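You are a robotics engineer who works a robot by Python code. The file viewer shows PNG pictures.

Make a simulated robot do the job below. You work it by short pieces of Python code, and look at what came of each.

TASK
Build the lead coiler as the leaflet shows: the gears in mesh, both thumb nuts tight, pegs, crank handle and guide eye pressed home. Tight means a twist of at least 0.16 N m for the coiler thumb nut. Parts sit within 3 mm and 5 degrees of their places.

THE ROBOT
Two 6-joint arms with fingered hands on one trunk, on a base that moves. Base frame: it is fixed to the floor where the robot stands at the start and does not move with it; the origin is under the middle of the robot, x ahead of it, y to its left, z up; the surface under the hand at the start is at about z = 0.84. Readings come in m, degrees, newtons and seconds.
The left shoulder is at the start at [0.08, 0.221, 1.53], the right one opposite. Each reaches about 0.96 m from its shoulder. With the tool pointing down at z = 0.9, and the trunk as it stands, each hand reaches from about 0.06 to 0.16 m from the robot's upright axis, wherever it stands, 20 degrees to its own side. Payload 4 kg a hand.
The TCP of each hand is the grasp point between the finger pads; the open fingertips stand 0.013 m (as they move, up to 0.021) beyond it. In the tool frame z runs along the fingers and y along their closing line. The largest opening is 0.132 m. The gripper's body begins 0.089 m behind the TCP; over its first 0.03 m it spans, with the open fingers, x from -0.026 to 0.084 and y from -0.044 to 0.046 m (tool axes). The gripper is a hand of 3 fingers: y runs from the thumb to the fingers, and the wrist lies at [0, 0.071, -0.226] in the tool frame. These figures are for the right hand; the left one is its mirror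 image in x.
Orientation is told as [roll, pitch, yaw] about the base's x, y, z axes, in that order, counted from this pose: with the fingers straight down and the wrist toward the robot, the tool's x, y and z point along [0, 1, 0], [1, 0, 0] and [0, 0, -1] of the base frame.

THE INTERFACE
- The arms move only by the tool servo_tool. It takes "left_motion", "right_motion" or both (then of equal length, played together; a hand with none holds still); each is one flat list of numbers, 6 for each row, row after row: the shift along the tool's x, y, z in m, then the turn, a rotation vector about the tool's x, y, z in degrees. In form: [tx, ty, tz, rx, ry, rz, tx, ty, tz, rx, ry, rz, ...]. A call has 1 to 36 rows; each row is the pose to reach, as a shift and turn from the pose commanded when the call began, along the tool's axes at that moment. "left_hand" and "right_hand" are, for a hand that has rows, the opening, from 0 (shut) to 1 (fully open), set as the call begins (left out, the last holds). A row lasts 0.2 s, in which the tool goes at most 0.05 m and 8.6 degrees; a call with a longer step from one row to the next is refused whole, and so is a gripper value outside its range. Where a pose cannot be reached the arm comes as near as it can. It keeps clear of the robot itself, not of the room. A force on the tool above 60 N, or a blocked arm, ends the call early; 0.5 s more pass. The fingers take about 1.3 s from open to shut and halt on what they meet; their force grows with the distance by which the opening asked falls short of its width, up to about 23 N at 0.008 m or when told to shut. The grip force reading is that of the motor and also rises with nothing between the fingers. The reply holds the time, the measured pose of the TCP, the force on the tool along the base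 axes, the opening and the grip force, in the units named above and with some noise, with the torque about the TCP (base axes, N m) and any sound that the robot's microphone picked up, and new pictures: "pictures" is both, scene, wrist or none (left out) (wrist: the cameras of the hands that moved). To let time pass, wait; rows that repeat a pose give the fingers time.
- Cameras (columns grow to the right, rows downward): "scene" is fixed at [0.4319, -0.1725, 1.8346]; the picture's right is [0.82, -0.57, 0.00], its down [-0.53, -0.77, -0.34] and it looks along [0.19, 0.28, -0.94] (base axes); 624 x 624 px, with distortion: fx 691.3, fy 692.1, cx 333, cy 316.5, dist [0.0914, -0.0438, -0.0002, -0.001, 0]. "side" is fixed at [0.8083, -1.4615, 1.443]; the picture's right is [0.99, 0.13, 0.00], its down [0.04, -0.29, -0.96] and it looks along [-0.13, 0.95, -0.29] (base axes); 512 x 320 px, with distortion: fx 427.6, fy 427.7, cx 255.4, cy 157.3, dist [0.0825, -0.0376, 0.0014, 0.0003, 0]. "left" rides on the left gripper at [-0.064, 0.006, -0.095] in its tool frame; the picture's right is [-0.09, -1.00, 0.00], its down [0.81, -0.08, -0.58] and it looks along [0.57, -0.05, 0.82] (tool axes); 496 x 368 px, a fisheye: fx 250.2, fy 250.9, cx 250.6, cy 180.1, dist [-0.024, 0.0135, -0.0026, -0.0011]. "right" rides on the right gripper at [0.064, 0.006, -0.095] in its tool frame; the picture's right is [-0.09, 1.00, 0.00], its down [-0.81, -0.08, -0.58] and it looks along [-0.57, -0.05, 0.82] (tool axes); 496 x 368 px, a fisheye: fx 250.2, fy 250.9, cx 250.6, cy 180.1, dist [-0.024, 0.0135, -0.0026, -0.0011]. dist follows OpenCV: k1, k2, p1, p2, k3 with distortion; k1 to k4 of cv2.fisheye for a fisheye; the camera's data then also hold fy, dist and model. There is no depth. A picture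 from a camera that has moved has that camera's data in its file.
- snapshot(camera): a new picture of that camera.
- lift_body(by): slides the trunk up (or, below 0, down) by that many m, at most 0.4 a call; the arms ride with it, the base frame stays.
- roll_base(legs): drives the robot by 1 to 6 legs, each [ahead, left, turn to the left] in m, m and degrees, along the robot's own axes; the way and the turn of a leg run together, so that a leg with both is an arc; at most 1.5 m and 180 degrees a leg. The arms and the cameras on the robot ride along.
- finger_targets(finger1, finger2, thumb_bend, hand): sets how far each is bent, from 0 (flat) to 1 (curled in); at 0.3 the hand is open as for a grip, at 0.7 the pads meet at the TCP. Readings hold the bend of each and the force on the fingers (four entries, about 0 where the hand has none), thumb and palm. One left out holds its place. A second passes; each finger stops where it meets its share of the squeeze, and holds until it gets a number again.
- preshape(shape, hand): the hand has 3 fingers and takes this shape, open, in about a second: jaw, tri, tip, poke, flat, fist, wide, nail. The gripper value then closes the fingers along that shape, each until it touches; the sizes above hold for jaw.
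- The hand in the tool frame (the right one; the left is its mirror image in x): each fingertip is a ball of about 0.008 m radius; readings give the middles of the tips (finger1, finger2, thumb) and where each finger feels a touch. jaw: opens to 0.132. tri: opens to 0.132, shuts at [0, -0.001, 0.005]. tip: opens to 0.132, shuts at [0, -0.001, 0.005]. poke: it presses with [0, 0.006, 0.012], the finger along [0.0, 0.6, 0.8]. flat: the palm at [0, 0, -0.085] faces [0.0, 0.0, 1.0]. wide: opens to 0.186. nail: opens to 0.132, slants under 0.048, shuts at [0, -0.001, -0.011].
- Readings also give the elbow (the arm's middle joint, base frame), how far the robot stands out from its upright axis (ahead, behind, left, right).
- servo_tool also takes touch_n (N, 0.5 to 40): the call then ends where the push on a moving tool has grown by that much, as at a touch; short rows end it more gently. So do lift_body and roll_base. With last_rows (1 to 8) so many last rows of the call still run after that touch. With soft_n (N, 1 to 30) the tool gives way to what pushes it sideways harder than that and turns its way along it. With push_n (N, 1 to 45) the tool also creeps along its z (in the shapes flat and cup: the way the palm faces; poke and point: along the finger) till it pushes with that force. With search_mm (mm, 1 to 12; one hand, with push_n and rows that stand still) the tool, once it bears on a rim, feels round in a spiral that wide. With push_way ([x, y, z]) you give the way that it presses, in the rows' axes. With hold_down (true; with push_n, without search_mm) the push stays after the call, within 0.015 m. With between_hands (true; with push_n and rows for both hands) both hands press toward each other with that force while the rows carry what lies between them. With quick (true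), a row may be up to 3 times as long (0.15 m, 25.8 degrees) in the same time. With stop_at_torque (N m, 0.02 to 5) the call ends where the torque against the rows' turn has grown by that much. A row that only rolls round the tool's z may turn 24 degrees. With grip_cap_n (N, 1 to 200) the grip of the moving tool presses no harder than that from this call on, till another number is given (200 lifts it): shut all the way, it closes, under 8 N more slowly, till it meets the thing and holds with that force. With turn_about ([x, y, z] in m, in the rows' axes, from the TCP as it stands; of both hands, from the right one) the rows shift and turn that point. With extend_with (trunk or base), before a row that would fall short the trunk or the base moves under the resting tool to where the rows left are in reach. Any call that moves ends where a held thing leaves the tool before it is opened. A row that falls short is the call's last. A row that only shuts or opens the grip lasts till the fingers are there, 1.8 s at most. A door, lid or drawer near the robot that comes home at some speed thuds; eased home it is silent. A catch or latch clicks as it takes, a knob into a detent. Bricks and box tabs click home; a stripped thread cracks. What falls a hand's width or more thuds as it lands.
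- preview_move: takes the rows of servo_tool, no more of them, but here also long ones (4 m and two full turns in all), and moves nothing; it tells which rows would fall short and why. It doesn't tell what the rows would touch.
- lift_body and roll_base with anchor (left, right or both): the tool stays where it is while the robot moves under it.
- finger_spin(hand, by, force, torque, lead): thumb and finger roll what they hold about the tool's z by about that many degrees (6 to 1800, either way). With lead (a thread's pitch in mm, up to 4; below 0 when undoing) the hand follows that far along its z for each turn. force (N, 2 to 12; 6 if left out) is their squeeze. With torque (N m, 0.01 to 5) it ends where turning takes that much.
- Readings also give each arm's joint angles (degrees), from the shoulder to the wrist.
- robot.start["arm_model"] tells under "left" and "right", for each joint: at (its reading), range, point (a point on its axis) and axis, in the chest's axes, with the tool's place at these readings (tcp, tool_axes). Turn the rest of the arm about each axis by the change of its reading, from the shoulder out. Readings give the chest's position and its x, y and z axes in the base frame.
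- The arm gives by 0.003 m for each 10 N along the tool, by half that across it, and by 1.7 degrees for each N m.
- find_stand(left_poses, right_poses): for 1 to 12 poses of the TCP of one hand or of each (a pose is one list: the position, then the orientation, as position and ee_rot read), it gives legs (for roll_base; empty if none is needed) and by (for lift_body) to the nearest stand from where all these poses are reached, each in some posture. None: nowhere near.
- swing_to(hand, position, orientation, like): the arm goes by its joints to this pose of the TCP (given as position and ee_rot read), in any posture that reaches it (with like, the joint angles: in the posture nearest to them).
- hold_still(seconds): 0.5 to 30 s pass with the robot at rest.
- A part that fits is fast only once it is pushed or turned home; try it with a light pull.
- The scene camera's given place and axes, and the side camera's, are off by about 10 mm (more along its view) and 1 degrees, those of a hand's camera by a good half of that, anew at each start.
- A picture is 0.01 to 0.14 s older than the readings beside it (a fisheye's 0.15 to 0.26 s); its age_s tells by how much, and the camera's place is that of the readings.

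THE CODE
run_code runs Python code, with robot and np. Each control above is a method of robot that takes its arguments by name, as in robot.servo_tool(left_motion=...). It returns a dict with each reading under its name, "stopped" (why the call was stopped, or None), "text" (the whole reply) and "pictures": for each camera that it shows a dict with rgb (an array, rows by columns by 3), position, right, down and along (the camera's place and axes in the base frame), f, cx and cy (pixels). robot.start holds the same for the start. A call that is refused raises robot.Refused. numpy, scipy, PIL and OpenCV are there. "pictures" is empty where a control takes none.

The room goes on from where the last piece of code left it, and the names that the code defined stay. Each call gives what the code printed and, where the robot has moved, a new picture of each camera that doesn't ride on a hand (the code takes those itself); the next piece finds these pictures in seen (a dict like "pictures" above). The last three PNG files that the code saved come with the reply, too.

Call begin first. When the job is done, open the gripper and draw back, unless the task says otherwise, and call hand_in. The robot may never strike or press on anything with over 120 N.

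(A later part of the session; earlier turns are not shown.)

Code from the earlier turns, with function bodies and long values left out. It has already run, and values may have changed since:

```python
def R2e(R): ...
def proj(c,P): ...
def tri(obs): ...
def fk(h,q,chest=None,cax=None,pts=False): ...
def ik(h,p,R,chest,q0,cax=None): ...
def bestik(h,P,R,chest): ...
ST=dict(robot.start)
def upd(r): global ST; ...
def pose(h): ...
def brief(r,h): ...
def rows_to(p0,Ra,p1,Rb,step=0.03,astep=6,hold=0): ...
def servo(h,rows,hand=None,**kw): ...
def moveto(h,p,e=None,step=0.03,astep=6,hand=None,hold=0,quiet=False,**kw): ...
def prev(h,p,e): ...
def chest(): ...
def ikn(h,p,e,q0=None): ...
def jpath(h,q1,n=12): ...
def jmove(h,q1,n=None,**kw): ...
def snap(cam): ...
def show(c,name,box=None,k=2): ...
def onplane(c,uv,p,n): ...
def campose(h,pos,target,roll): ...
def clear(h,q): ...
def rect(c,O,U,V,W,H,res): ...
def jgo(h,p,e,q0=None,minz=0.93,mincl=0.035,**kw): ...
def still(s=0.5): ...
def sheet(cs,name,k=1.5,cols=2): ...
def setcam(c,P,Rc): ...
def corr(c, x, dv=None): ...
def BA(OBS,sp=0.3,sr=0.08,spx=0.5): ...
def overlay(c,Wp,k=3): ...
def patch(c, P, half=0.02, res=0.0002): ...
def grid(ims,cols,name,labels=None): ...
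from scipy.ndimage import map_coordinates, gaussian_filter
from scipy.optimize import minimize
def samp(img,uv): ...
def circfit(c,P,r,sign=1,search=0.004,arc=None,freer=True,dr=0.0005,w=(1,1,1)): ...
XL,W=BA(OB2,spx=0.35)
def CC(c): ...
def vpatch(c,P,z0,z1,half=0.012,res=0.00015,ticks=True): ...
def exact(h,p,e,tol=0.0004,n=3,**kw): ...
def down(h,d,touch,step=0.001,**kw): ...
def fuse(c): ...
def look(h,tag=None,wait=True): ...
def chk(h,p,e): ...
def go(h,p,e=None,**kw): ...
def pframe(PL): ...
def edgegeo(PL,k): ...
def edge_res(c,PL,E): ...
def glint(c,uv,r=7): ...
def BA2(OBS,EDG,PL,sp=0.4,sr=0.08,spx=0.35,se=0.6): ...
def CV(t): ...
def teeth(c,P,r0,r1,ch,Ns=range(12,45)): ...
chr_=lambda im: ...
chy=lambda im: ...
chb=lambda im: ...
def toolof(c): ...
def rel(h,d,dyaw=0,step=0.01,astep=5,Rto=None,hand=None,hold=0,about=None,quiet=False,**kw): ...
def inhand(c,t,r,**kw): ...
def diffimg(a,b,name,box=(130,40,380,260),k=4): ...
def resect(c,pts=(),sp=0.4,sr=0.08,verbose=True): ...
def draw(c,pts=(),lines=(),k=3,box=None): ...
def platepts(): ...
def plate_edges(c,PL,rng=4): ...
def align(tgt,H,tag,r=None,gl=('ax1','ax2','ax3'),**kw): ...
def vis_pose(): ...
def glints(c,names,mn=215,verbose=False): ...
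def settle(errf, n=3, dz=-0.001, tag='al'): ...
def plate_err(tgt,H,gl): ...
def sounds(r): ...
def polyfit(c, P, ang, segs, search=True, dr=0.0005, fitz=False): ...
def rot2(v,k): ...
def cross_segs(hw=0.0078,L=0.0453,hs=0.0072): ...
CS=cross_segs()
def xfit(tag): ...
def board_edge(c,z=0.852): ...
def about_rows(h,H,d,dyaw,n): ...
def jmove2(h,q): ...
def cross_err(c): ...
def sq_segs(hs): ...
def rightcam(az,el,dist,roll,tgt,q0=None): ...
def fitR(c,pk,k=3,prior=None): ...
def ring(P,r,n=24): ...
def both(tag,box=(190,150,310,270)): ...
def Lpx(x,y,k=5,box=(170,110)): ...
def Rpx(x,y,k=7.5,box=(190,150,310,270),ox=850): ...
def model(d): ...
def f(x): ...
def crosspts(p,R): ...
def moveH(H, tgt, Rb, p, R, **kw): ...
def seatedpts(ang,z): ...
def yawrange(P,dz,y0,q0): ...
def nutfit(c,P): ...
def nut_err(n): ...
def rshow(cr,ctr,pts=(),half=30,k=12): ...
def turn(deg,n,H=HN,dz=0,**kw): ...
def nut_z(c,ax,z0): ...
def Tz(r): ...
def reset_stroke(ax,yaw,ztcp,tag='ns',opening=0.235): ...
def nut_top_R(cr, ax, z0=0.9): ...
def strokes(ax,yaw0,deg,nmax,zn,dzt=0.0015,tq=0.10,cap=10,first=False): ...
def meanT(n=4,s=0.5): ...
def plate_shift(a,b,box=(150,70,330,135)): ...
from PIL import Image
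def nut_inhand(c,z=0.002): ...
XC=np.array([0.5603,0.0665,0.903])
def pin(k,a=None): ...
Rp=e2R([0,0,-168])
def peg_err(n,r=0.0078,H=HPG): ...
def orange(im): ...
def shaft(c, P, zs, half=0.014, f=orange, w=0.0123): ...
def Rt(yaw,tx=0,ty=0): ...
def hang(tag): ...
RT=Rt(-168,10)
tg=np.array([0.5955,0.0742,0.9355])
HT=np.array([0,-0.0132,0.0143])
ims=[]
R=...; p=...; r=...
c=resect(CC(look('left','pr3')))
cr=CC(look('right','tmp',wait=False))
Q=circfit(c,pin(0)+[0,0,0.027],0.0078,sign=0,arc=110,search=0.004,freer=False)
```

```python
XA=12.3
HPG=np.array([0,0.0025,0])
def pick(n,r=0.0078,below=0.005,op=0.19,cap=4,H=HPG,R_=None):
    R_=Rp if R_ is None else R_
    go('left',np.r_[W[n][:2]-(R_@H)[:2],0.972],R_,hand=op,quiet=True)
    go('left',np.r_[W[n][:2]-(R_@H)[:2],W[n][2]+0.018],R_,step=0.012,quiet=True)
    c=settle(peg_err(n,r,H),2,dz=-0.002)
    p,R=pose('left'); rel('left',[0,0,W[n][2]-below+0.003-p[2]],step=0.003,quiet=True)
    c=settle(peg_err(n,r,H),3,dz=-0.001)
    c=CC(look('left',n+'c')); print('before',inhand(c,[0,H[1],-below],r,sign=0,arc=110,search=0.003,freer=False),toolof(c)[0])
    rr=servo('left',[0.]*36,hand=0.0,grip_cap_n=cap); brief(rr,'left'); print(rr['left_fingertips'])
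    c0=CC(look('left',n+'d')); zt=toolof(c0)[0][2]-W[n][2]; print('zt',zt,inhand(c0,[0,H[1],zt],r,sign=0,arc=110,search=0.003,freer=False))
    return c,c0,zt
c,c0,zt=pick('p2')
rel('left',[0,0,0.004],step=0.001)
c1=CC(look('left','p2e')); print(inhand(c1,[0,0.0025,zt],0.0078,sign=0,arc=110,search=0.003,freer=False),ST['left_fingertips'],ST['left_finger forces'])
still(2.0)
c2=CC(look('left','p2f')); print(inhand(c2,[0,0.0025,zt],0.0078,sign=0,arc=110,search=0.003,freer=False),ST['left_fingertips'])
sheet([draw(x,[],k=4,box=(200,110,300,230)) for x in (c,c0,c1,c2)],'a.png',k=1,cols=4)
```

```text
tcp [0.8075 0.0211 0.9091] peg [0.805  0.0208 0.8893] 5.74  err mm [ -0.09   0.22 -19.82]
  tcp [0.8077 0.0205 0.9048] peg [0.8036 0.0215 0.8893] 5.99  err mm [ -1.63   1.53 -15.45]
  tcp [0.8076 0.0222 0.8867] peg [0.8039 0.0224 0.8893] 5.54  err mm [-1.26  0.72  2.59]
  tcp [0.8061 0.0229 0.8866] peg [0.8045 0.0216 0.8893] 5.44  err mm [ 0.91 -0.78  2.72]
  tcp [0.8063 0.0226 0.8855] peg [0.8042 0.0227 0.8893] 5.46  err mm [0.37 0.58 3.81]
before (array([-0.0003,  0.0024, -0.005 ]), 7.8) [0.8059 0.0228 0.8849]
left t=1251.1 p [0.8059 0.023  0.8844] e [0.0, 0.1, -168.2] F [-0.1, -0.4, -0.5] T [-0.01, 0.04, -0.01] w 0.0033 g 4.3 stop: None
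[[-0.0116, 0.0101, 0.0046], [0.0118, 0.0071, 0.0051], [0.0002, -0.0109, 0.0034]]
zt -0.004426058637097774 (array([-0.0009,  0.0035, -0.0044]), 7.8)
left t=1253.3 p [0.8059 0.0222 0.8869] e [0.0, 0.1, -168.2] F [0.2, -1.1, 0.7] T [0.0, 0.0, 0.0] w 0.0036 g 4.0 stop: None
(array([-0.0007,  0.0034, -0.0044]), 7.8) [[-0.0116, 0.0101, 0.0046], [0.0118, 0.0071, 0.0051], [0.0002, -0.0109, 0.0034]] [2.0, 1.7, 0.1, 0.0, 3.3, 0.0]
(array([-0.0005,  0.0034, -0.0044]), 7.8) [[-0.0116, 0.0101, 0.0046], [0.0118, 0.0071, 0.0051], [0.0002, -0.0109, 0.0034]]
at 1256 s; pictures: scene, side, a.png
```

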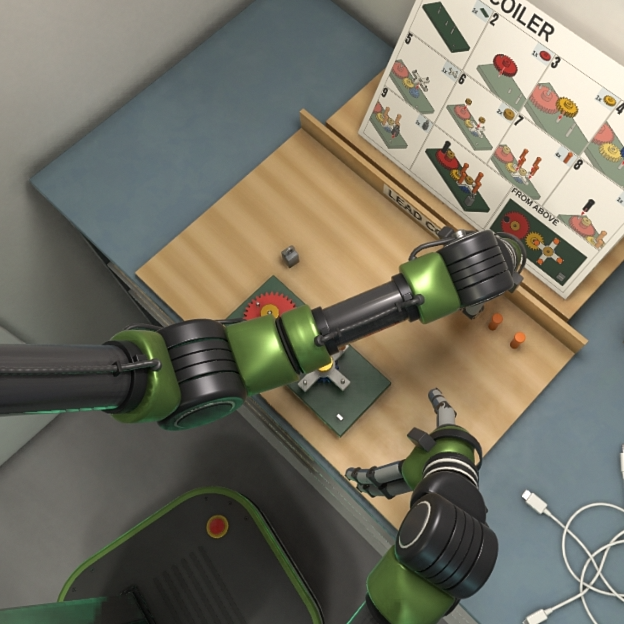

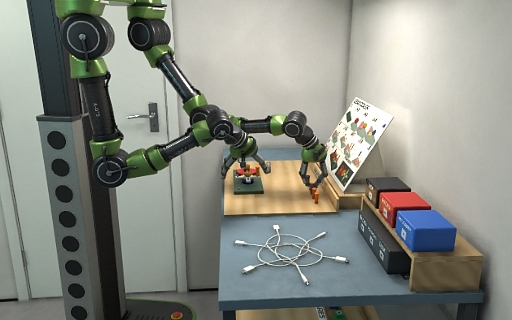

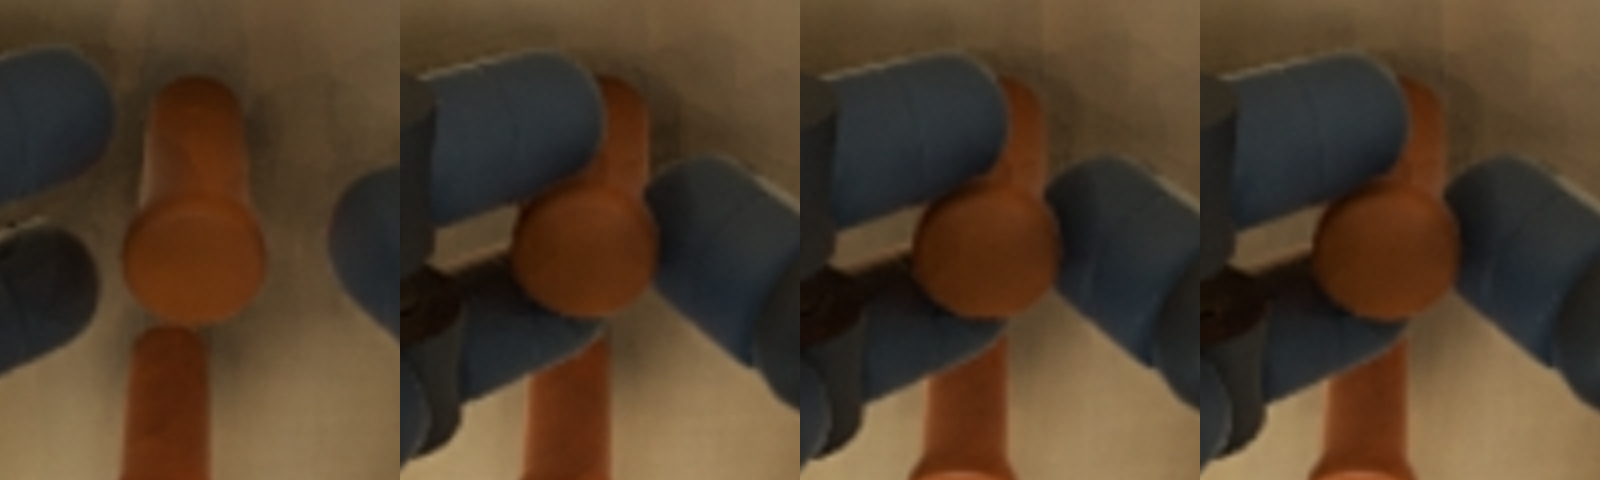

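```python
def arcfit(c,t,r,a0,a1,f=orange,search=0.003,dr=0.0004):
    # circle in the tool's plane z=t[2]; the part scores higher in f than its ground; angles in the tool's xy
    p,R=toolof(c); g=gaussian_filter(f(c['rgb']),0.6); th=np.radians(np.linspace(a0,a1,40)); U=np.c_[np.cos(th),np.sin(th),0*th]
    def sc(x):
        o=np.array(t)+[x[0]*1e-3,x[1]*1e-3,0]; v=[]
        for s in(-1,1):
            uv=proj(c,p+(o+U*(r+s*dr))@R.T); v.append(map_coordinates(g,[uv[:,1],uv[:,0]],order=1,mode='nearest'))
        return -np.mean(np.sqrt(np.clip(v[0]-v[1],0,None)))
    G=np.arange(-search*1e3,search*1e3+.01,0.4); b=min((sc([x,y]),x,y) for x in G for y in G); x0=np.array(b[1:])
    s=minimize(sc,x0,method='Nelder-Mead',options=dict(xatol=0.01,fatol=1e-5,initial_simplex=x0+np.r_[np.zeros((1,2)),np.eye(2)*0.3]))
    return np.array(t)+[s.x[0]*1e-3,s.x[1]*1e-3,0]
def pegpose(c,zt,L=0.0373,rh=0.0077,rs=0.0061,f=orange,y0=0.003,a=(175,275)):
    top=arcfit(c,[0,y0,zt],rh,-110,110,f); foot=arcfit(c,[0,y0-0.0005,zt+L],rs,a[0],a[1],f)
    d=foot-top; print('top',(top*1e3).round(2),'foot',(foot*1e3).round(2),'lean deg',np.degrees(d[:2]/L).round(1)); return top,foot
def pegdraw(c,top,foot,rh=0.0077,rs=0.0061):
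    p,R=toolof(c); return draw(c,[p+R@q for q in ring(top,rh)+ring(foot,rs)],k=6,box=(210,115,290,205))
rel('left',[0,0,0.012],step=0.002); rel('left',[0,0,0.075],step=0.008)
c3=CC(look('left','p2g'))
ims=[]
for x in (c,c0,c2,c3):
    t,f=pegpose(x,zt); ims.append(pegdraw(x,t,f))
sheet(ims,'a.png',k=0.8,cols=4)
print(ST['left_fingertips'],ST['left_finger forces'])
```

```text
left t=1258.2 p [0.8071 0.0242 0.9011] e [0.0, 0.1, -168.2] F [-0.4, -0.4, -0.5] T [0.01, 0.01, -0.02] w 0.0016 g 3.6 stop: None
left t=1260.8 p [0.807  0.0222 0.9758] e [0.0, 0.2, -168.2] F [-1.0, 0.4, 0.2] T [-0.01, -0.04, -0.01] w 0.0016 g 3.2 stop: None
top [-0.3   2.37 -4.43] foot [ 0.27  2.51 32.87] lean deg [0.9 0.2]
top [-0.37  3.64 -4.43] foot [ 0.14  1.83 32.87] lean deg [ 0.8 -2.8]
top [-0.12  3.42 -4.43] foot [ 0.44  2.01 32.87] lean deg [ 0.9 -2.2]
top [-0.37  3.5  -4.43] foot [-0.89  2.76 32.87] lean deg [-0.8 -1.1]
[[-0.0116, 0.0101, 0.0046], [0.012, 0.0068, 0.0066], [0.0002, -0.0109, 0.0034]] [2.0, 1.1, 0.0, 0.1, 2.2, 0.1]
at 1261 s; pictures: scene, side, a.png
```

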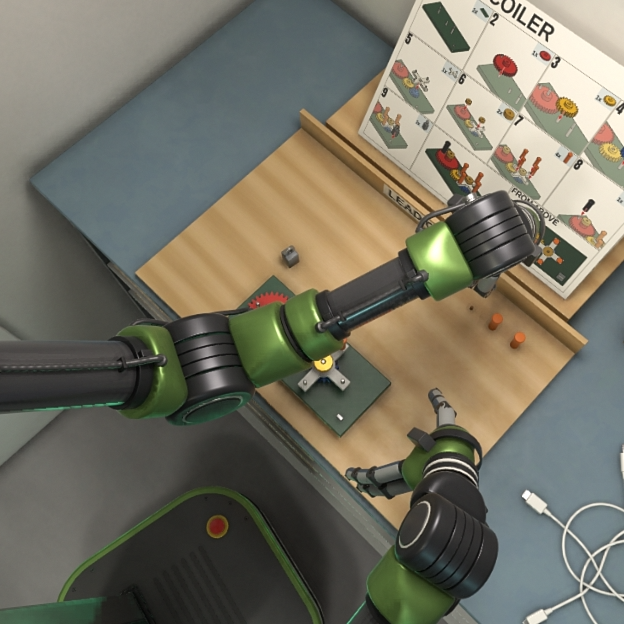

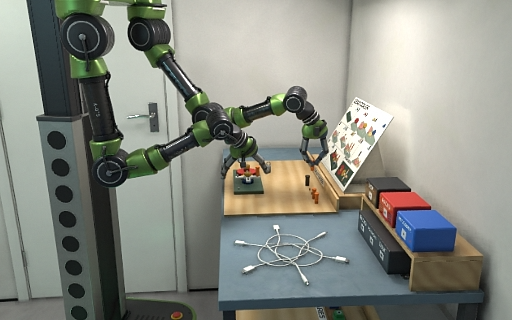

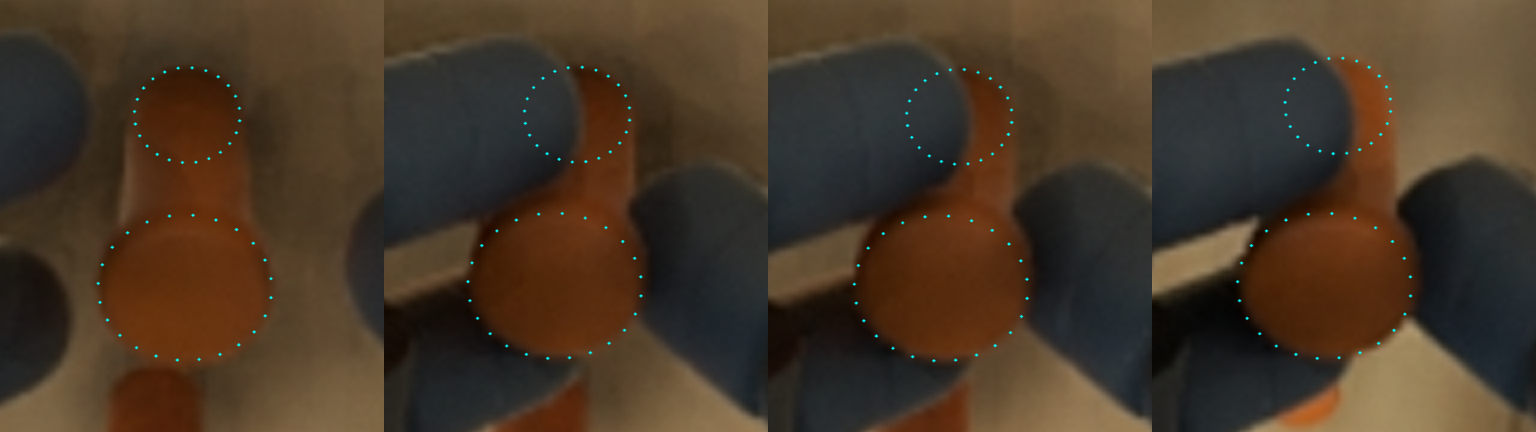

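```python
def crossang(c):
    P,a,s=polyfit(c,np.r_[XC[:2],0.893],XA,CS); return a
def over(k,zt,foot):
    global XA
    go('left',np.r_[pin(k)[:2]-(Rp@foot)[:2],0.976],Rp,step=0.012,quiet=True)
    c=resect(CC(look('left','ov'))); print('cross',crossang(c)); t,f=pegpose(c,zt); return c,t,f
c,t,f=over(1,zt,f)
Image.fromarray(draw(c,[pin(k) for k in range(4)],k=2)).save('a.png')
p,R=toolof(c); HF=f-[0.0003,0,0]
moveH(HF,pin(1)+[0,0,0.008],Rp,p,R,step=0.004)
c=settle(plate_err(pin(1),HF,['ax1']),3,dz=-0.001)
c=resect(CC(look('left','ov2'))); cr=CC(look('right','tmp',wait=False)); t,f=pegpose(c,zt); p,R=toolof(c); print(pin(1)-(p+R@f),crossang(c))
Image.fromarray(vpatch(cr,pin(1),0.89,0.955,half=0.025,res=0.0001)).save('b.png')
Image.fromarray(draw(c,[p+R@q for q in ring(f,0.0061)]+ring(pin(1)-[0,0,0.01],0.003,10),k=8,box=(190,80,310,210))).save('c.png')
```

```text
resect [16  0 33  0] [-0.13 -0.36  0.2  -0.1   0.01 -0.  ] edge res [0.04, 0.02]
cross 12.790728620891855
top [ 0.17  3.76 -4.43] foot [-0.36  2.34 32.87] lean deg [-0.8 -2.2]
  tcp [0.555  0.1021 0.9423] [  -0.08   -0.05 -167.78] 0  err mm [-0.38  1.38 -6.4 ]
  tcp [0.5539 0.1039 0.9422] [  -0.06    0.03 -167.77] 0  err mm [ 0.75 -0.47 -6.31]
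  tcp [0.555  0.1039 0.9413] [  -0.04    0.   -167.78] 0  err mm [-0.38 -0.48 -5.45]
resect [22  0 34  0] [-0.35 -0.01 -0.17  0.    0.04  0.01] edge res [0.02, 0.02]
top [ 0.16  3.81 -4.43] foot [-0.53  2.43 32.87] lean deg [-1.1 -2.1]
[ 0.0001 -0.0003 -0.0048] 8.841059075861152
at 1273 s; pictures: scene, side, a.png, b.png, c.png
```

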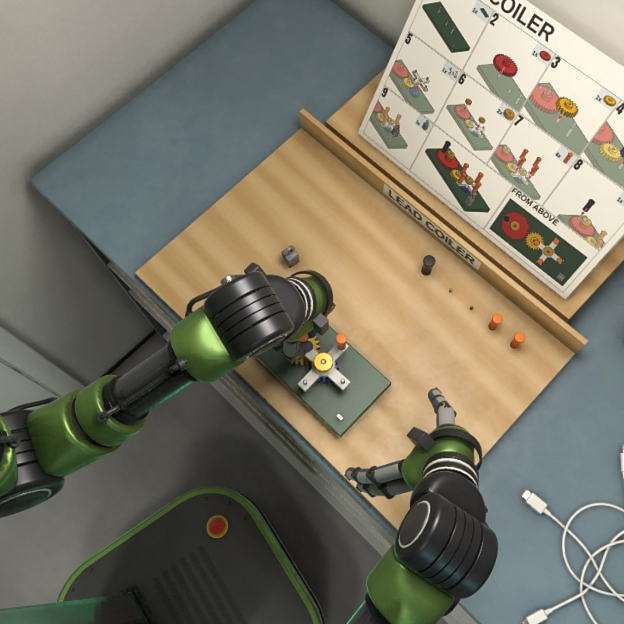

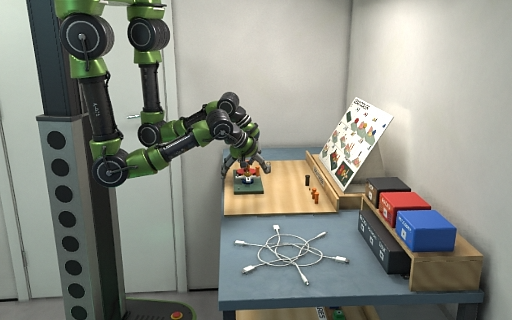

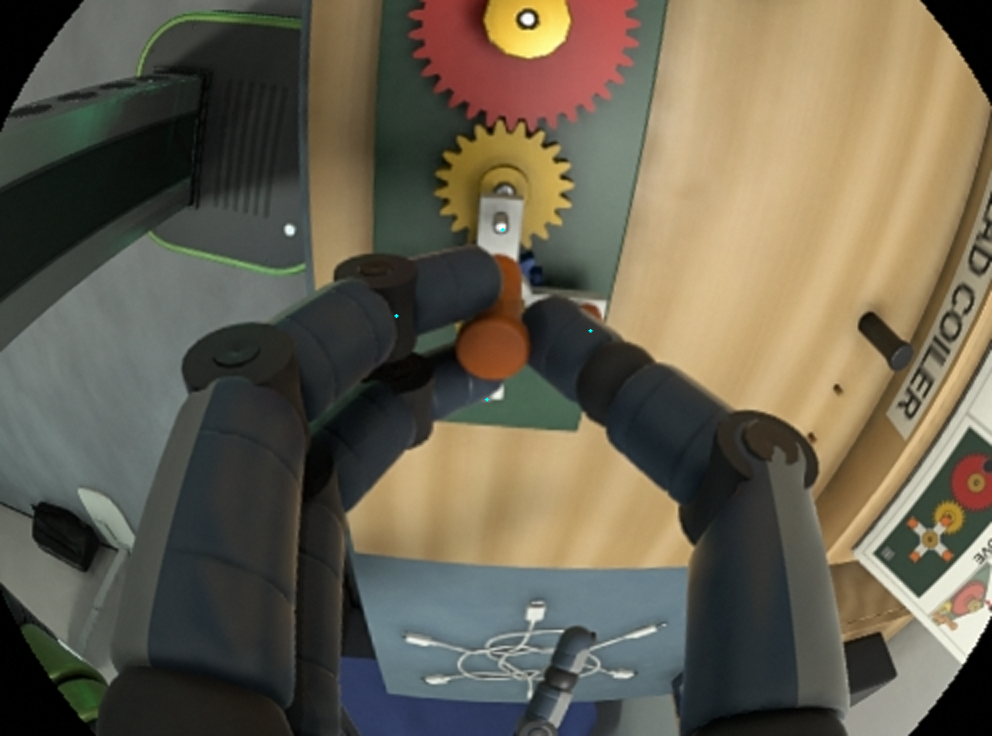

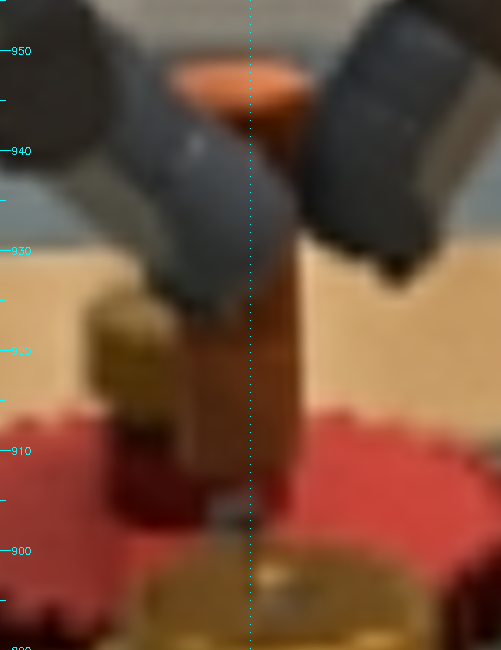

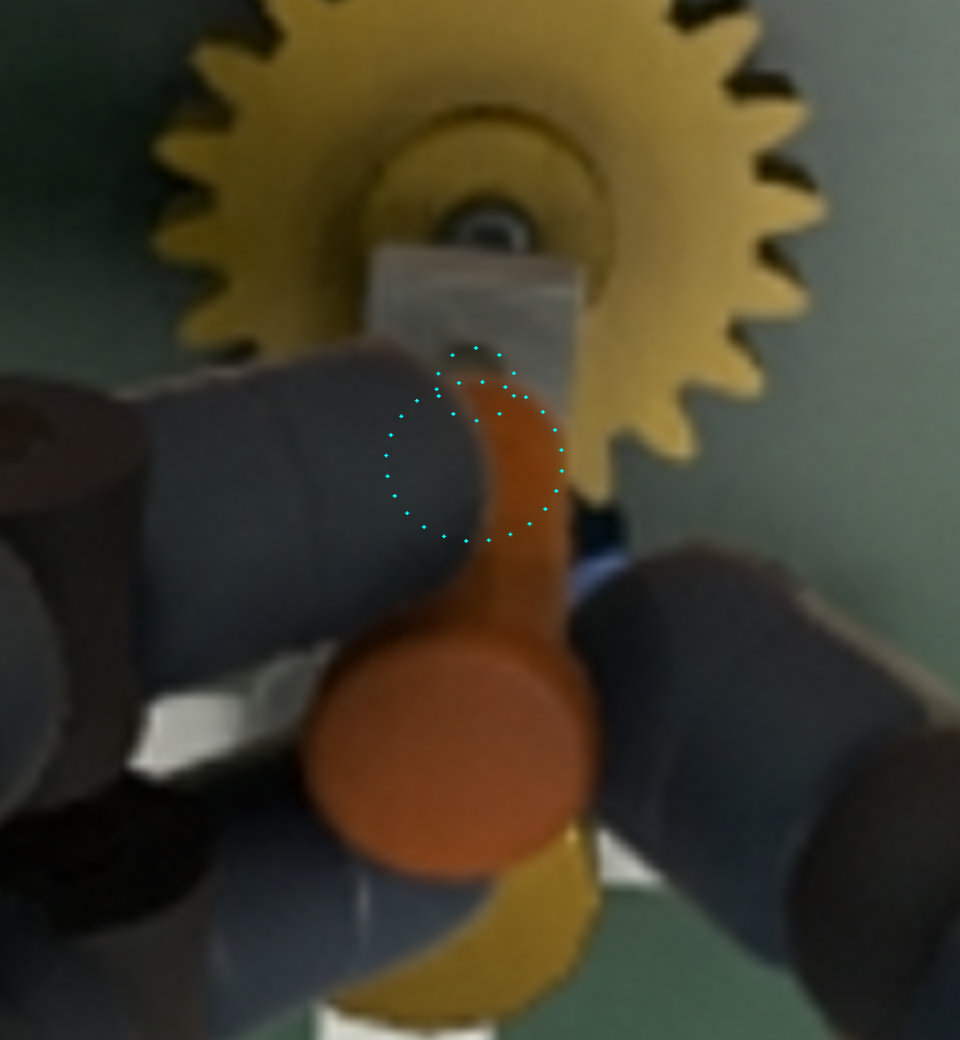

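```python
r=down('left',0.011,3.0,step=0.0006); sounds(r)
c=resect(CC(look('left','ov3'))); cr=CC(look('right','tmp',wait=False)); t,f=pegpose(c,zt); p,R=toolof(c); print('foot',p+R@f,'top',p+R@t,ST['left_mean force'])
Image.fromarray(vpatch(cr,pin(1),0.89,0.955,half=0.025,res=0.0001)).save('b.png')
Image.fromarray(draw(c,[p+R@q for q in ring(f,0.0061)]+ring(pin(1)-[0,0,0.01],0.003,10),k=6,box=(190,80,310,210))).save('c.png')
```

```text
left t=1278.0 p [0.5548 0.1041 0.9313] e [-0.1, 0.0, -167.8] F [1.0, -0.8, 0.0] T [0.0, 0.02, -0.01] w 0.0052 g 4.1 stop: stopped in row 19 (left hand): the force on the tool changed by as much as was asked; the commanded pose now lies on the row's line, as far along as the tool got
resect [17  0 32  5] [ 0.04 -0.23 -1.2  -0.02 -0.   -0.01] edge res [0.06, 0.07, -0.29]
top [ 1.06  3.95 -4.43] foot [-0.31  2.54 32.87] lean deg [-2.1 -2.2]
foot [0.5522 0.1038 0.8975] top [0.5511 0.1022 0.9348] [0.19, 0.07, 0.83]
at 1279 s; pictures: scene, side, b.png, c.png
```

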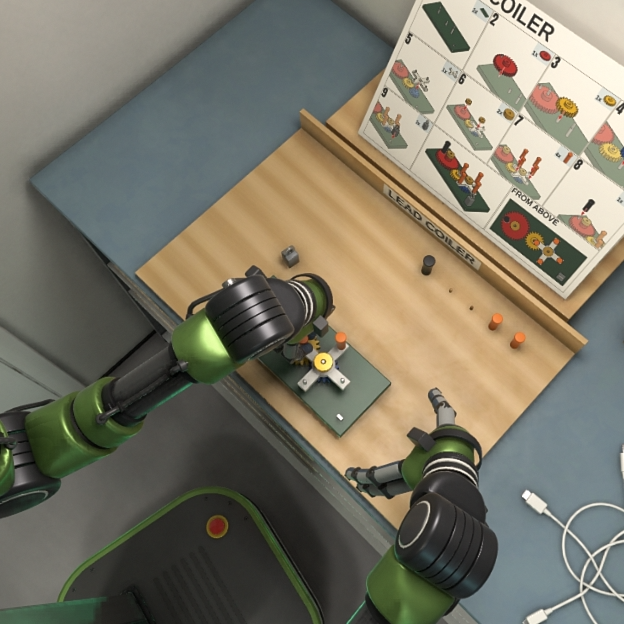

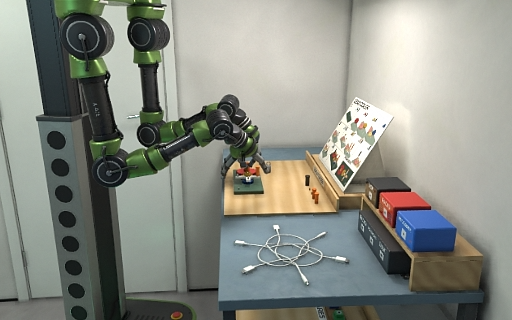

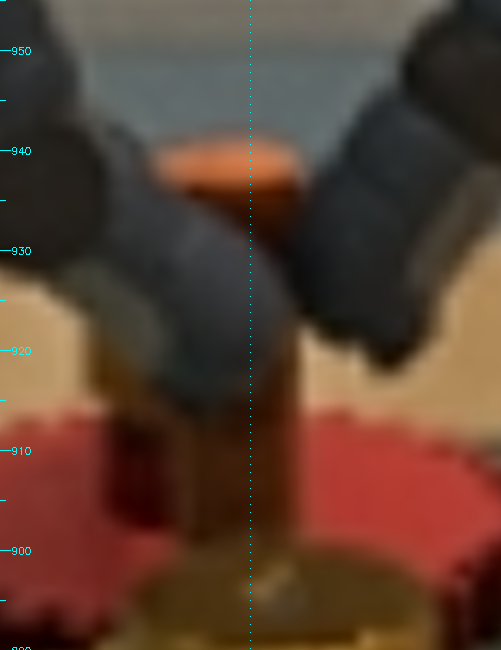

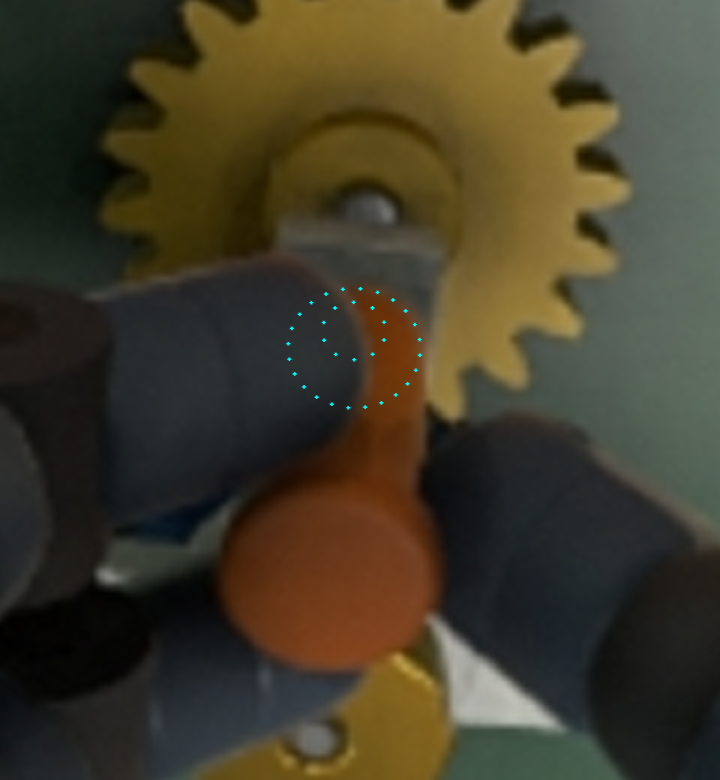

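```python
def release(op=0.2):
    r=servo('left',[0.]*18,hand=op); sounds(r); rel('left',[0,0,0.032],step=0.004,quiet=True)
def press(P,ztop,r_=0.0078,RT=RT,fmax=14,f=None,zhome=None):
    # P: the pin's place; the thumb's nail presses on the head
    c=resect(CC(look('left','pp')),verbose=False)
    Q=circfit(c,np.r_[P[:2],ztop],r_,sign=0,arc=110,search=0.004,freer=False)[0]; print('head off its pin, mm',((Q-P)[:2]*1e3).round(1))
    if np.linalg.norm((Q-P)[:2])>0.005: raise Exception('head too far off')
    tg=np.r_[(P[:2]*0.7+Q[:2]*0.3),ztop]; p,R=toolof(c)
    servo('left',[0.]*12,hand=0.05,grip_cap_n=200)
    moveH(HT,tg+[0,0,0.007],RT,p,R,step=0.004)
    c=settle(plate_err(tg,HT,[]),2,dz=-0.001)
    r=down('left',0.010,3.0,step=0.0007); sounds(r); snapd=False; ims=[]
    for i in range(5):
        r=down('left',0.003,8.0,step=0.0005); sounds(r); snapd|='snap' in r['text'] or 'click' in r['text']
        c=resect(CC(look('left','pr2')),verbose=False); cr=CC(look('right','tmp',wait=False)); p,R=toolof(c); print('  nail',p+R@HT,ST['left_mean force'])
        ims.append(vpatch(cr,P,ztop-0.055,ztop+0.02,half=0.018,res=0.00012))
        if ST['left_mean force'][2]>(fmax-3 if snapd else fmax): break
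    Image.fromarray(np.hstack(ims)).save('b.png'); print('snapped',snapd); return snapd
r=down('left',0.0015,4.0,step=0.0005)
release()
press(pin(1),0.936)
```

```text
left t=1279.6 p [0.5551 0.1037 0.9298] e [0.0, 0.0, -167.8] F [0.0, 0.5, 2.6] T [0.02, -0.01, -0.01] w 0.0039 g 4.0 stop: None
head off its pin, mm [-1.  -2.7]
  tcp [0.5374 0.1001 0.9559] [   0.     10.04 -168.07] 0  err mm [-0.64 -0.53 -8.11]
  tcp [0.5363 0.0995 0.9551] [   0.08   10.09 -168.1 ] 0  err mm [ 0.4   0.14 -7.34]
left t=1291.8 p [0.5362 0.0997 0.95  ] e [0.0, 10.1, -168.2] F [-0.4, -0.4, 1.6] T [0.03, -0.01, -0.02] w 0.006 g 0.1 stop: stopped in row 11 (left hand): the force on the tool changed by as much as was asked; the commanded pose now lies on the row's line, as far along as the tool got
left t=1293.5 p [0.5366 0.0986 0.9489] e [-0.1, 10.3, -168.0] F [-0.5, 0.7, 5.4] T [0.06, -0.06, 0.01] w 0.0064 g 0.1 stop: None
  nail [0.5518 0.1027 0.9371] [-0.29, 0.24, 5.0]
left t=1295.4 p [0.5364 0.099  0.9471] e [-0.1, 10.4, -168.0] F [-0.5, 0.5, 8.0] T [0.07, -0.08, 0.0] w 0.007 g 0.0 stop: None
  nail [0.552  0.1031 0.9355] [-0.18, 1.47, 7.89]
left t=1297.4 p [0.5372 0.1004 0.9444] e [-0.1, 10.7, -168.0] F [0.1, 2.5, 10.7] T [0.12, -0.18, 0.04] w 0.0081 g 0.1 stop: None
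  nail [0.5522 0.1034 0.9333] [0.1, 2.2, 11.54]
left t=1299.8 p [0.5358 0.0996 0.9421] e [-0.1, 10.7, -168.0] F [0.3, 2.3, 12.2] T [0.13, -0.17, 0.08] w 0.0074 g 0.1 stop: None
SOUND ['heard: snap']
  nail [0.5515 0.1035 0.9309] [-0.22, 2.29, 12.85]
snapped True
at 1300 s; pictures: scene, side, b.png
```

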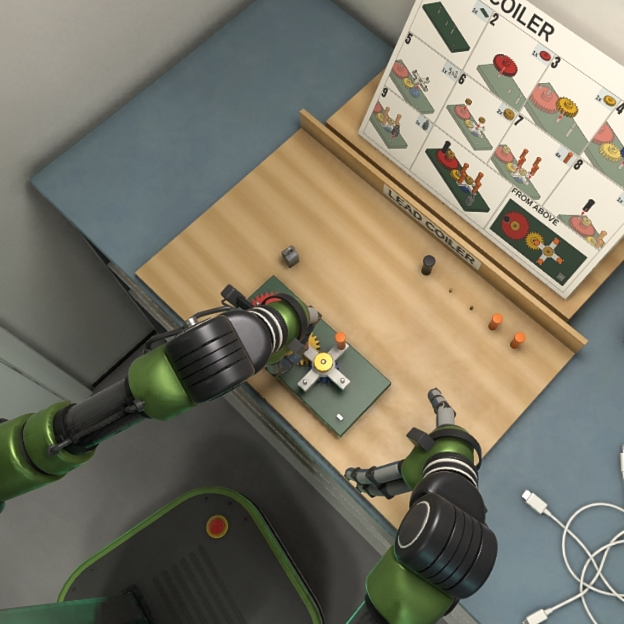

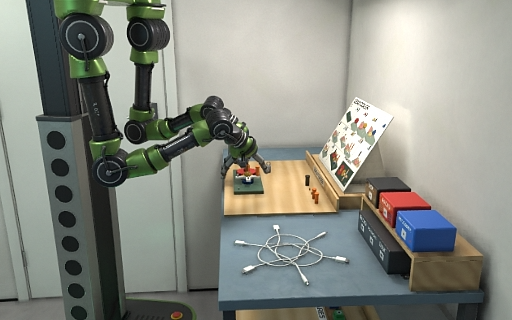

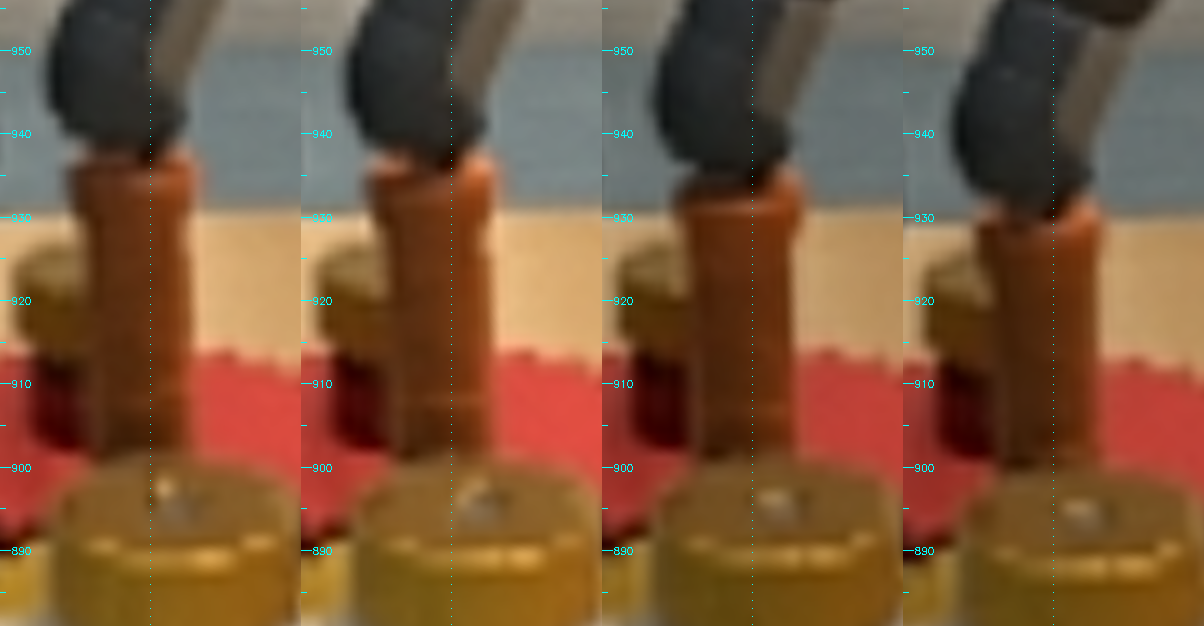

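```python
def confirm(P):
    r=down('left',0.002,6.0,step=0.0005); sounds(r)
    c=resect(CC(look('left','pr2')),verbose=False); p,R=toolof(c); print('  nail',p+R@HT,ST['left_mean force'])
    rel('left',[0,0,0.014],step=0.002,quiet=True)
def survey(P=(0.562,0.062,0.978),ks=()):
    global XA
    go('left',P,Rp,hand=0.6,step=0.01,astep=3,quiet=True)
    c=resect(CC(look('left','sv'))); cr=CC(look('right','tmp',wait=False))
    a=crossang(c); print('cross',a)
    pts=[pin(k) for k in range(4)]
    for k in ks:
        Q=circfit(c,pin(k,a)+[0,0,0.027],0.0078,sign=0,arc=110,search=0.004,freer=False)[0]; print(k,'head off, mm',((Q-pin(k,a))[:2]*1e3).round(1)); pts+=ring(Q,0.0078)
    Image.fromarray(vpatch(cr,XC,0.865,0.95,half=0.055,res=0.0001)).save('b.png')
    Image.fromarray(draw(c,pts,k=2)).save('a.png'); return c,a
confirm(pin(1)); c,a=survey(ks=(0,1))
```

```text
left t=1301.6 p [0.536  0.0999 0.9419] e [-0.1, 10.9, -168.0] F [-0.1, 2.0, 14.7] T [0.17, -0.27, 0.03] w 0.0075 g 0.1 stop: None
  nail [0.5516 0.1036 0.9307] [0.08, 2.37, 15.24]
resect [26  0  0  0] [-0.05  0.27 -0.17  0.06  0.01  0.01] edge res [-0.01]
cross 12.303306926333374
0 head off, mm [0.5 0.1]
1 head off, mm [ 0.3 -1. ]
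at 1306 s; pictures: scene, side, b.png, a.png
```

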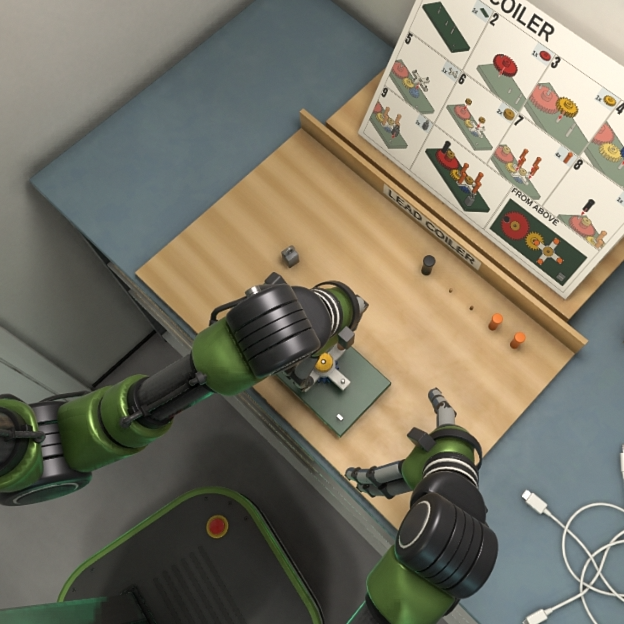

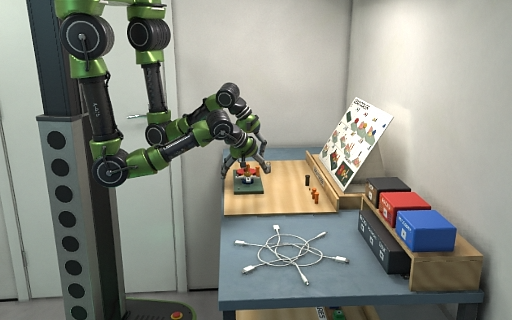

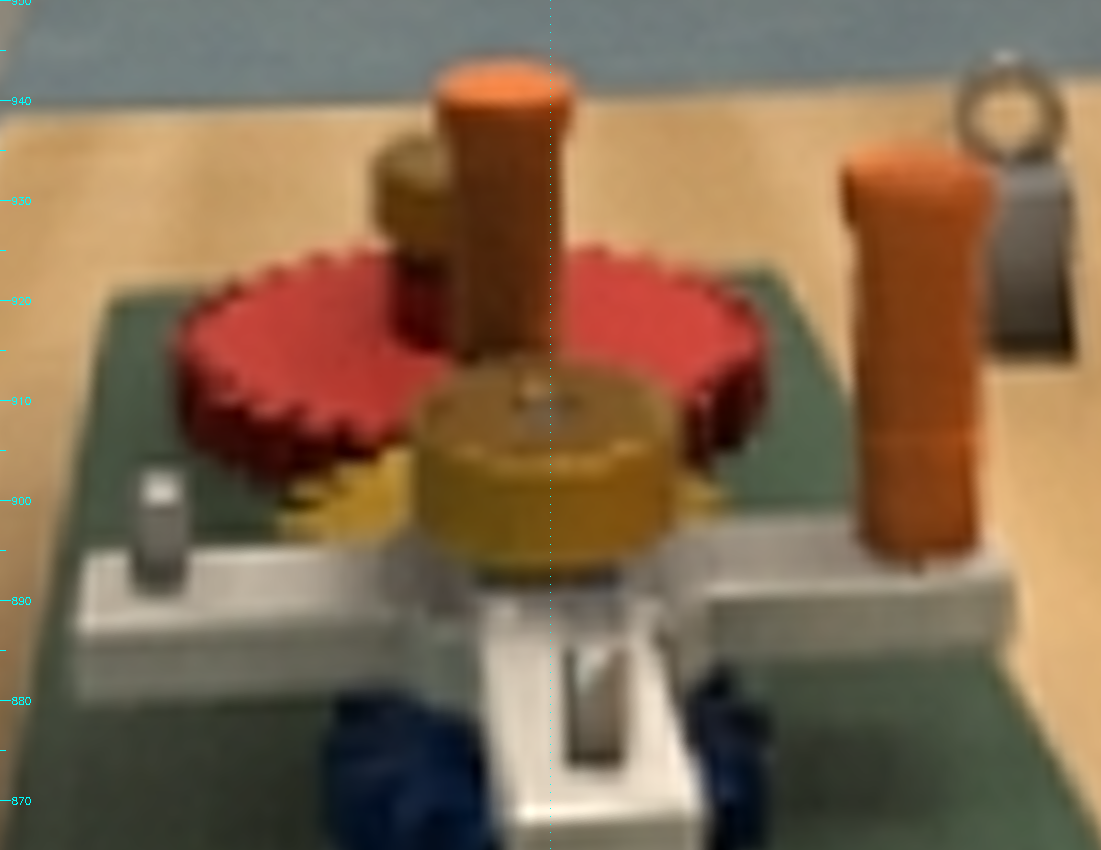

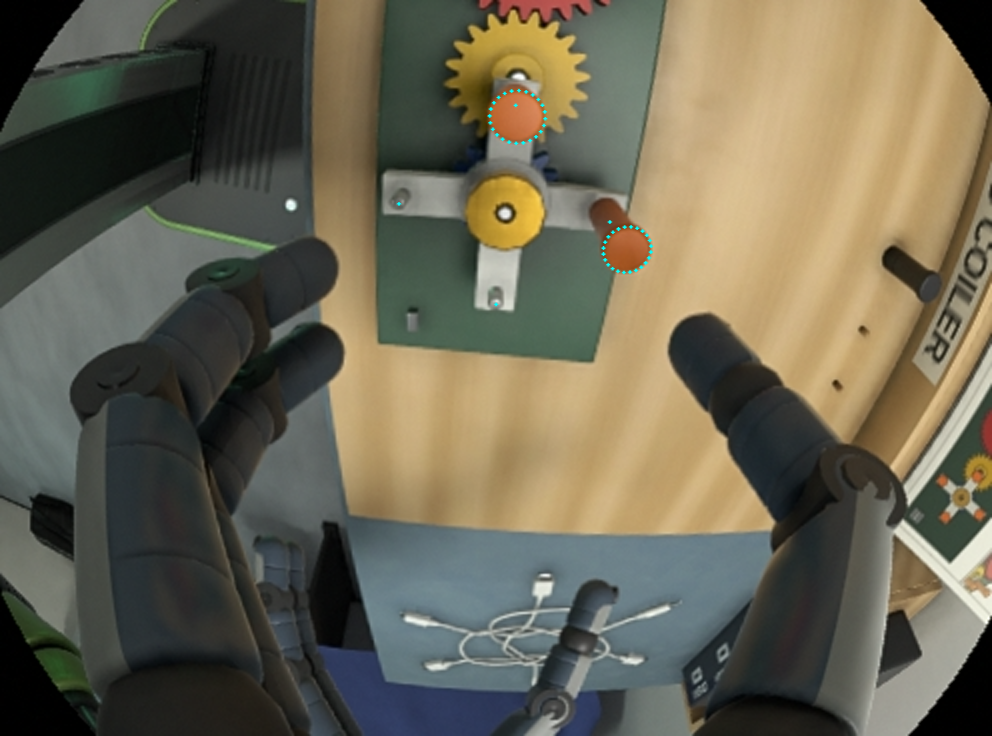

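```python
def fetch(n):
    c,c0,zt=pick(n)
    rel('left',[0,0,0.016],step=0.0015,quiet=True); 
    c2=CC(look('left',n+'f')); print(ST['left_fingertips'],ST['left_finger forces'])
    rel('left',[0,0,0.075],step=0.008,quiet=True)
    c3=CC(look('left',n+'g')); ims=[]
    for x in (c,c0,c2,c3):
        t,f=pegpose(x,zt); ims.append(pegdraw(x,t,f))
    sheet(ims,'a.png',k=0.8,cols=4); print(ST['left_fingertips'],ST['left_finger forces']); return zt,t,f
zt,t,f=fetch('p3')
```

```text
tcp [ 0.8169 -0.0187  0.907 ] peg [ 0.813  -0.0197  0.8893] 4.97  err mm [ -1.44  -0.42 -17.73]
  tcp [ 0.815  -0.0192  0.905 ] peg [ 0.8123 -0.0198  0.8893] 4.88  err mm [ -0.24  -0.11 -15.69]
  tcp [ 0.8153 -0.0193  0.8873] peg [ 0.812  -0.0201  0.8893] 4.99  err mm [-0.82 -0.35  1.96]
  tcp [ 0.8143 -0.0185  0.8861] peg [ 0.812  -0.0191  0.8893] 5.44  err mm [ 0.15 -0.03  3.23]
  tcp [ 0.8142 -0.0199  0.8853] peg [ 0.8124 -0.0202  0.8893] 5.29  err mm [0.66 0.21 4.01]
before (array([ 0.0002,  0.0022, -0.005 ]), 7.8) [ 0.8145 -0.0193  0.8839]
left t=1319.9 p [ 0.8142 -0.0197  0.8839] e [0.0, -0.1, -168.1] F [-0.3, 0.0, 0.2] T [-0.01, 0.03, 0.0] w 0.0016 g 4.2 stop: None
[[-0.0118, 0.0077, 0.0055], [0.0121, 0.0078, 0.0055], [0.0002, -0.0115, 0.0042]]
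zt -0.005401787785144885 (array([-0.0004,  0.0034, -0.0054]), 7.8)
[[-0.0118, 0.0077, 0.0055], [0.0121, 0.0078, 0.0055], [0.0002, -0.0115, 0.0042]] [1.8, 2.0, 0.0, 0.1, 3.4, 0.0]
top [-0.97  2.2  -5.4 ] foot [-0.11  2.14 31.9 ] lean deg [ 1.3 -0.1]
top [-0.56  3.26 -5.4 ] foot [-0.14  0.97 31.9 ] lean deg [ 0.6 -3.5]
top [-0.01  3.91 -5.4 ] foot [-0.05  0.43 31.9 ] lean deg [-0.1 -5.3]
top [-0.    3.77 -5.4 ] foot [-0.11 -0.14 31.9 ] lean deg [-0.2 -6. ]
[[-0.0115, 0.0071, 0.0051], [0.0121, 0.0078, 0.0055], [0.0003, -0.0103, 0.0032]] [1.9, 2.1, 0.0, 0.1, 2.9, 0.0]
at 1326 s; pictures: scene, side, a.png
```

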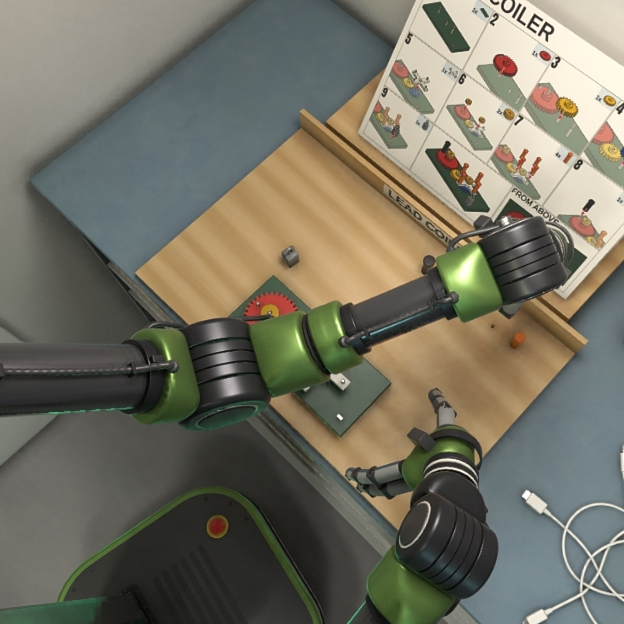

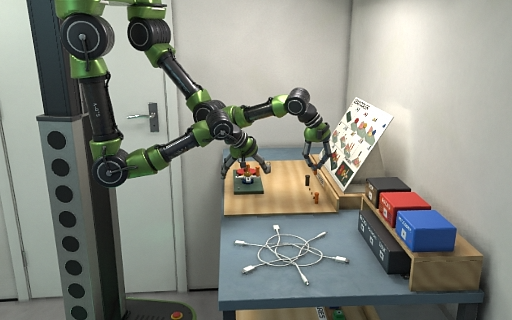

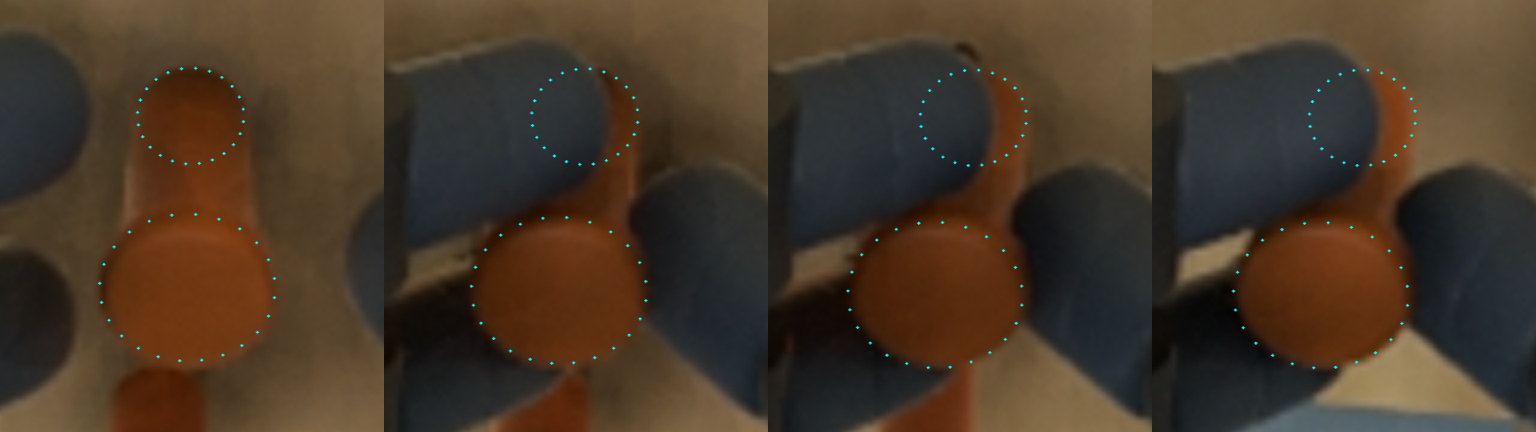

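```python
def upright(t,f,yaw=-168,bx=0.8,by=0.6):
    d=f-t; lx,ly=np.degrees(d[:2]/d[2]); return Rt(yaw,ly+by,-(lx-bx))
def lineup(P,zt,f,k=None,**kw):
    go('left',np.r_[P[:2]-(Rp@f)[:2],0.978],Rp,step=0.012,quiet=True)
    c=resect(CC(look('left','ov'))); t,f=pegpose(c,zt,**kw); im0=draw(c,[pin(k) for k in range(4)],k=1.5)
    p,R=toolof(c); Ru=upright(t,f); print(R2e(Ru)); HF=f-[0.0003,0,0]
    moveH(HF,P+[0,0,0.011],Ru,p,R,step=0.004)
    c=resect(CC(look('left','ov')),verbose=False); t,f=pegpose(c,zt,**kw); HF=f-[0.0003,0,0]
    c=settle(plate_err(P,HF,['ax1']),3,dz=-0.0015)
    c=resect(CC(look('left','ov2'))); cr=CC(look('right','tmp',wait=False)); t,f=pegpose(c,zt,**kw); p,R=toolof(c); print('err',P-(p+R@f),'axis',R@(t-f)/np.linalg.norm(t-f))
    Image.fromarray(im0).save('a.png')
    Image.fromarray(vpatch(cr,P,P[2]-0.02,P[2]+0.052,half=0.025,res=0.0001)).save('b.png')
    Image.fromarray(draw(c,[p+R@q for q in ring(f,0.0061)]+ring(P-[0,0,0.01],0.003,10),k=6,box=(190,80,310,210))).save('c.png')
    return t,f
t,f=lineup(pin(2),zt,f)
```

```text
resect [ 0  0 35  0] [-0.21 -0.04 -0.1  -0.01  0.04  0.  ] edge res [-0.0]
top [-0.07  3.41 -5.4 ] foot [-0.2 -0.1 31.9] lean deg [-0.2 -5.4]
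[   0.9906   -4.7809 -168.0414]
top [-0.03  3.41 -5.4 ] foot [ 0.25 -0.25 31.9 ] lean deg [ 0.4 -5.6]
  tcp [0.5257 0.0583 0.9459] [   1.08   -4.31 -167.92] 0  err mm [ -0.58   1.07 -11.1 ]
  tcp [0.5249 0.0595 0.9444] [   1.03   -4.29 -167.91] 0  err mm [ 0.24 -0.13 -9.58]
  tcp [0.5249 0.0596 0.9437] [   1.02   -4.35 -167.9 ] 0  err mm [ 0.33 -0.26 -8.87]
resect [10  0 32  0] [-0.06 -0.13  0.05 -0.03  0.01  0.  ] edge res [-0.03, -0.0]
top [-0.03  3.39 -5.4 ] foot [-0.16  0.13 31.9 ] lean deg [-0.2 -5. ]
err [ 0.0003  0.0002 -0.0066] axis [-0.0146  0.013   0.9998]
at 1339 s; pictures: scene, side, a.png, b.png, c.png
```

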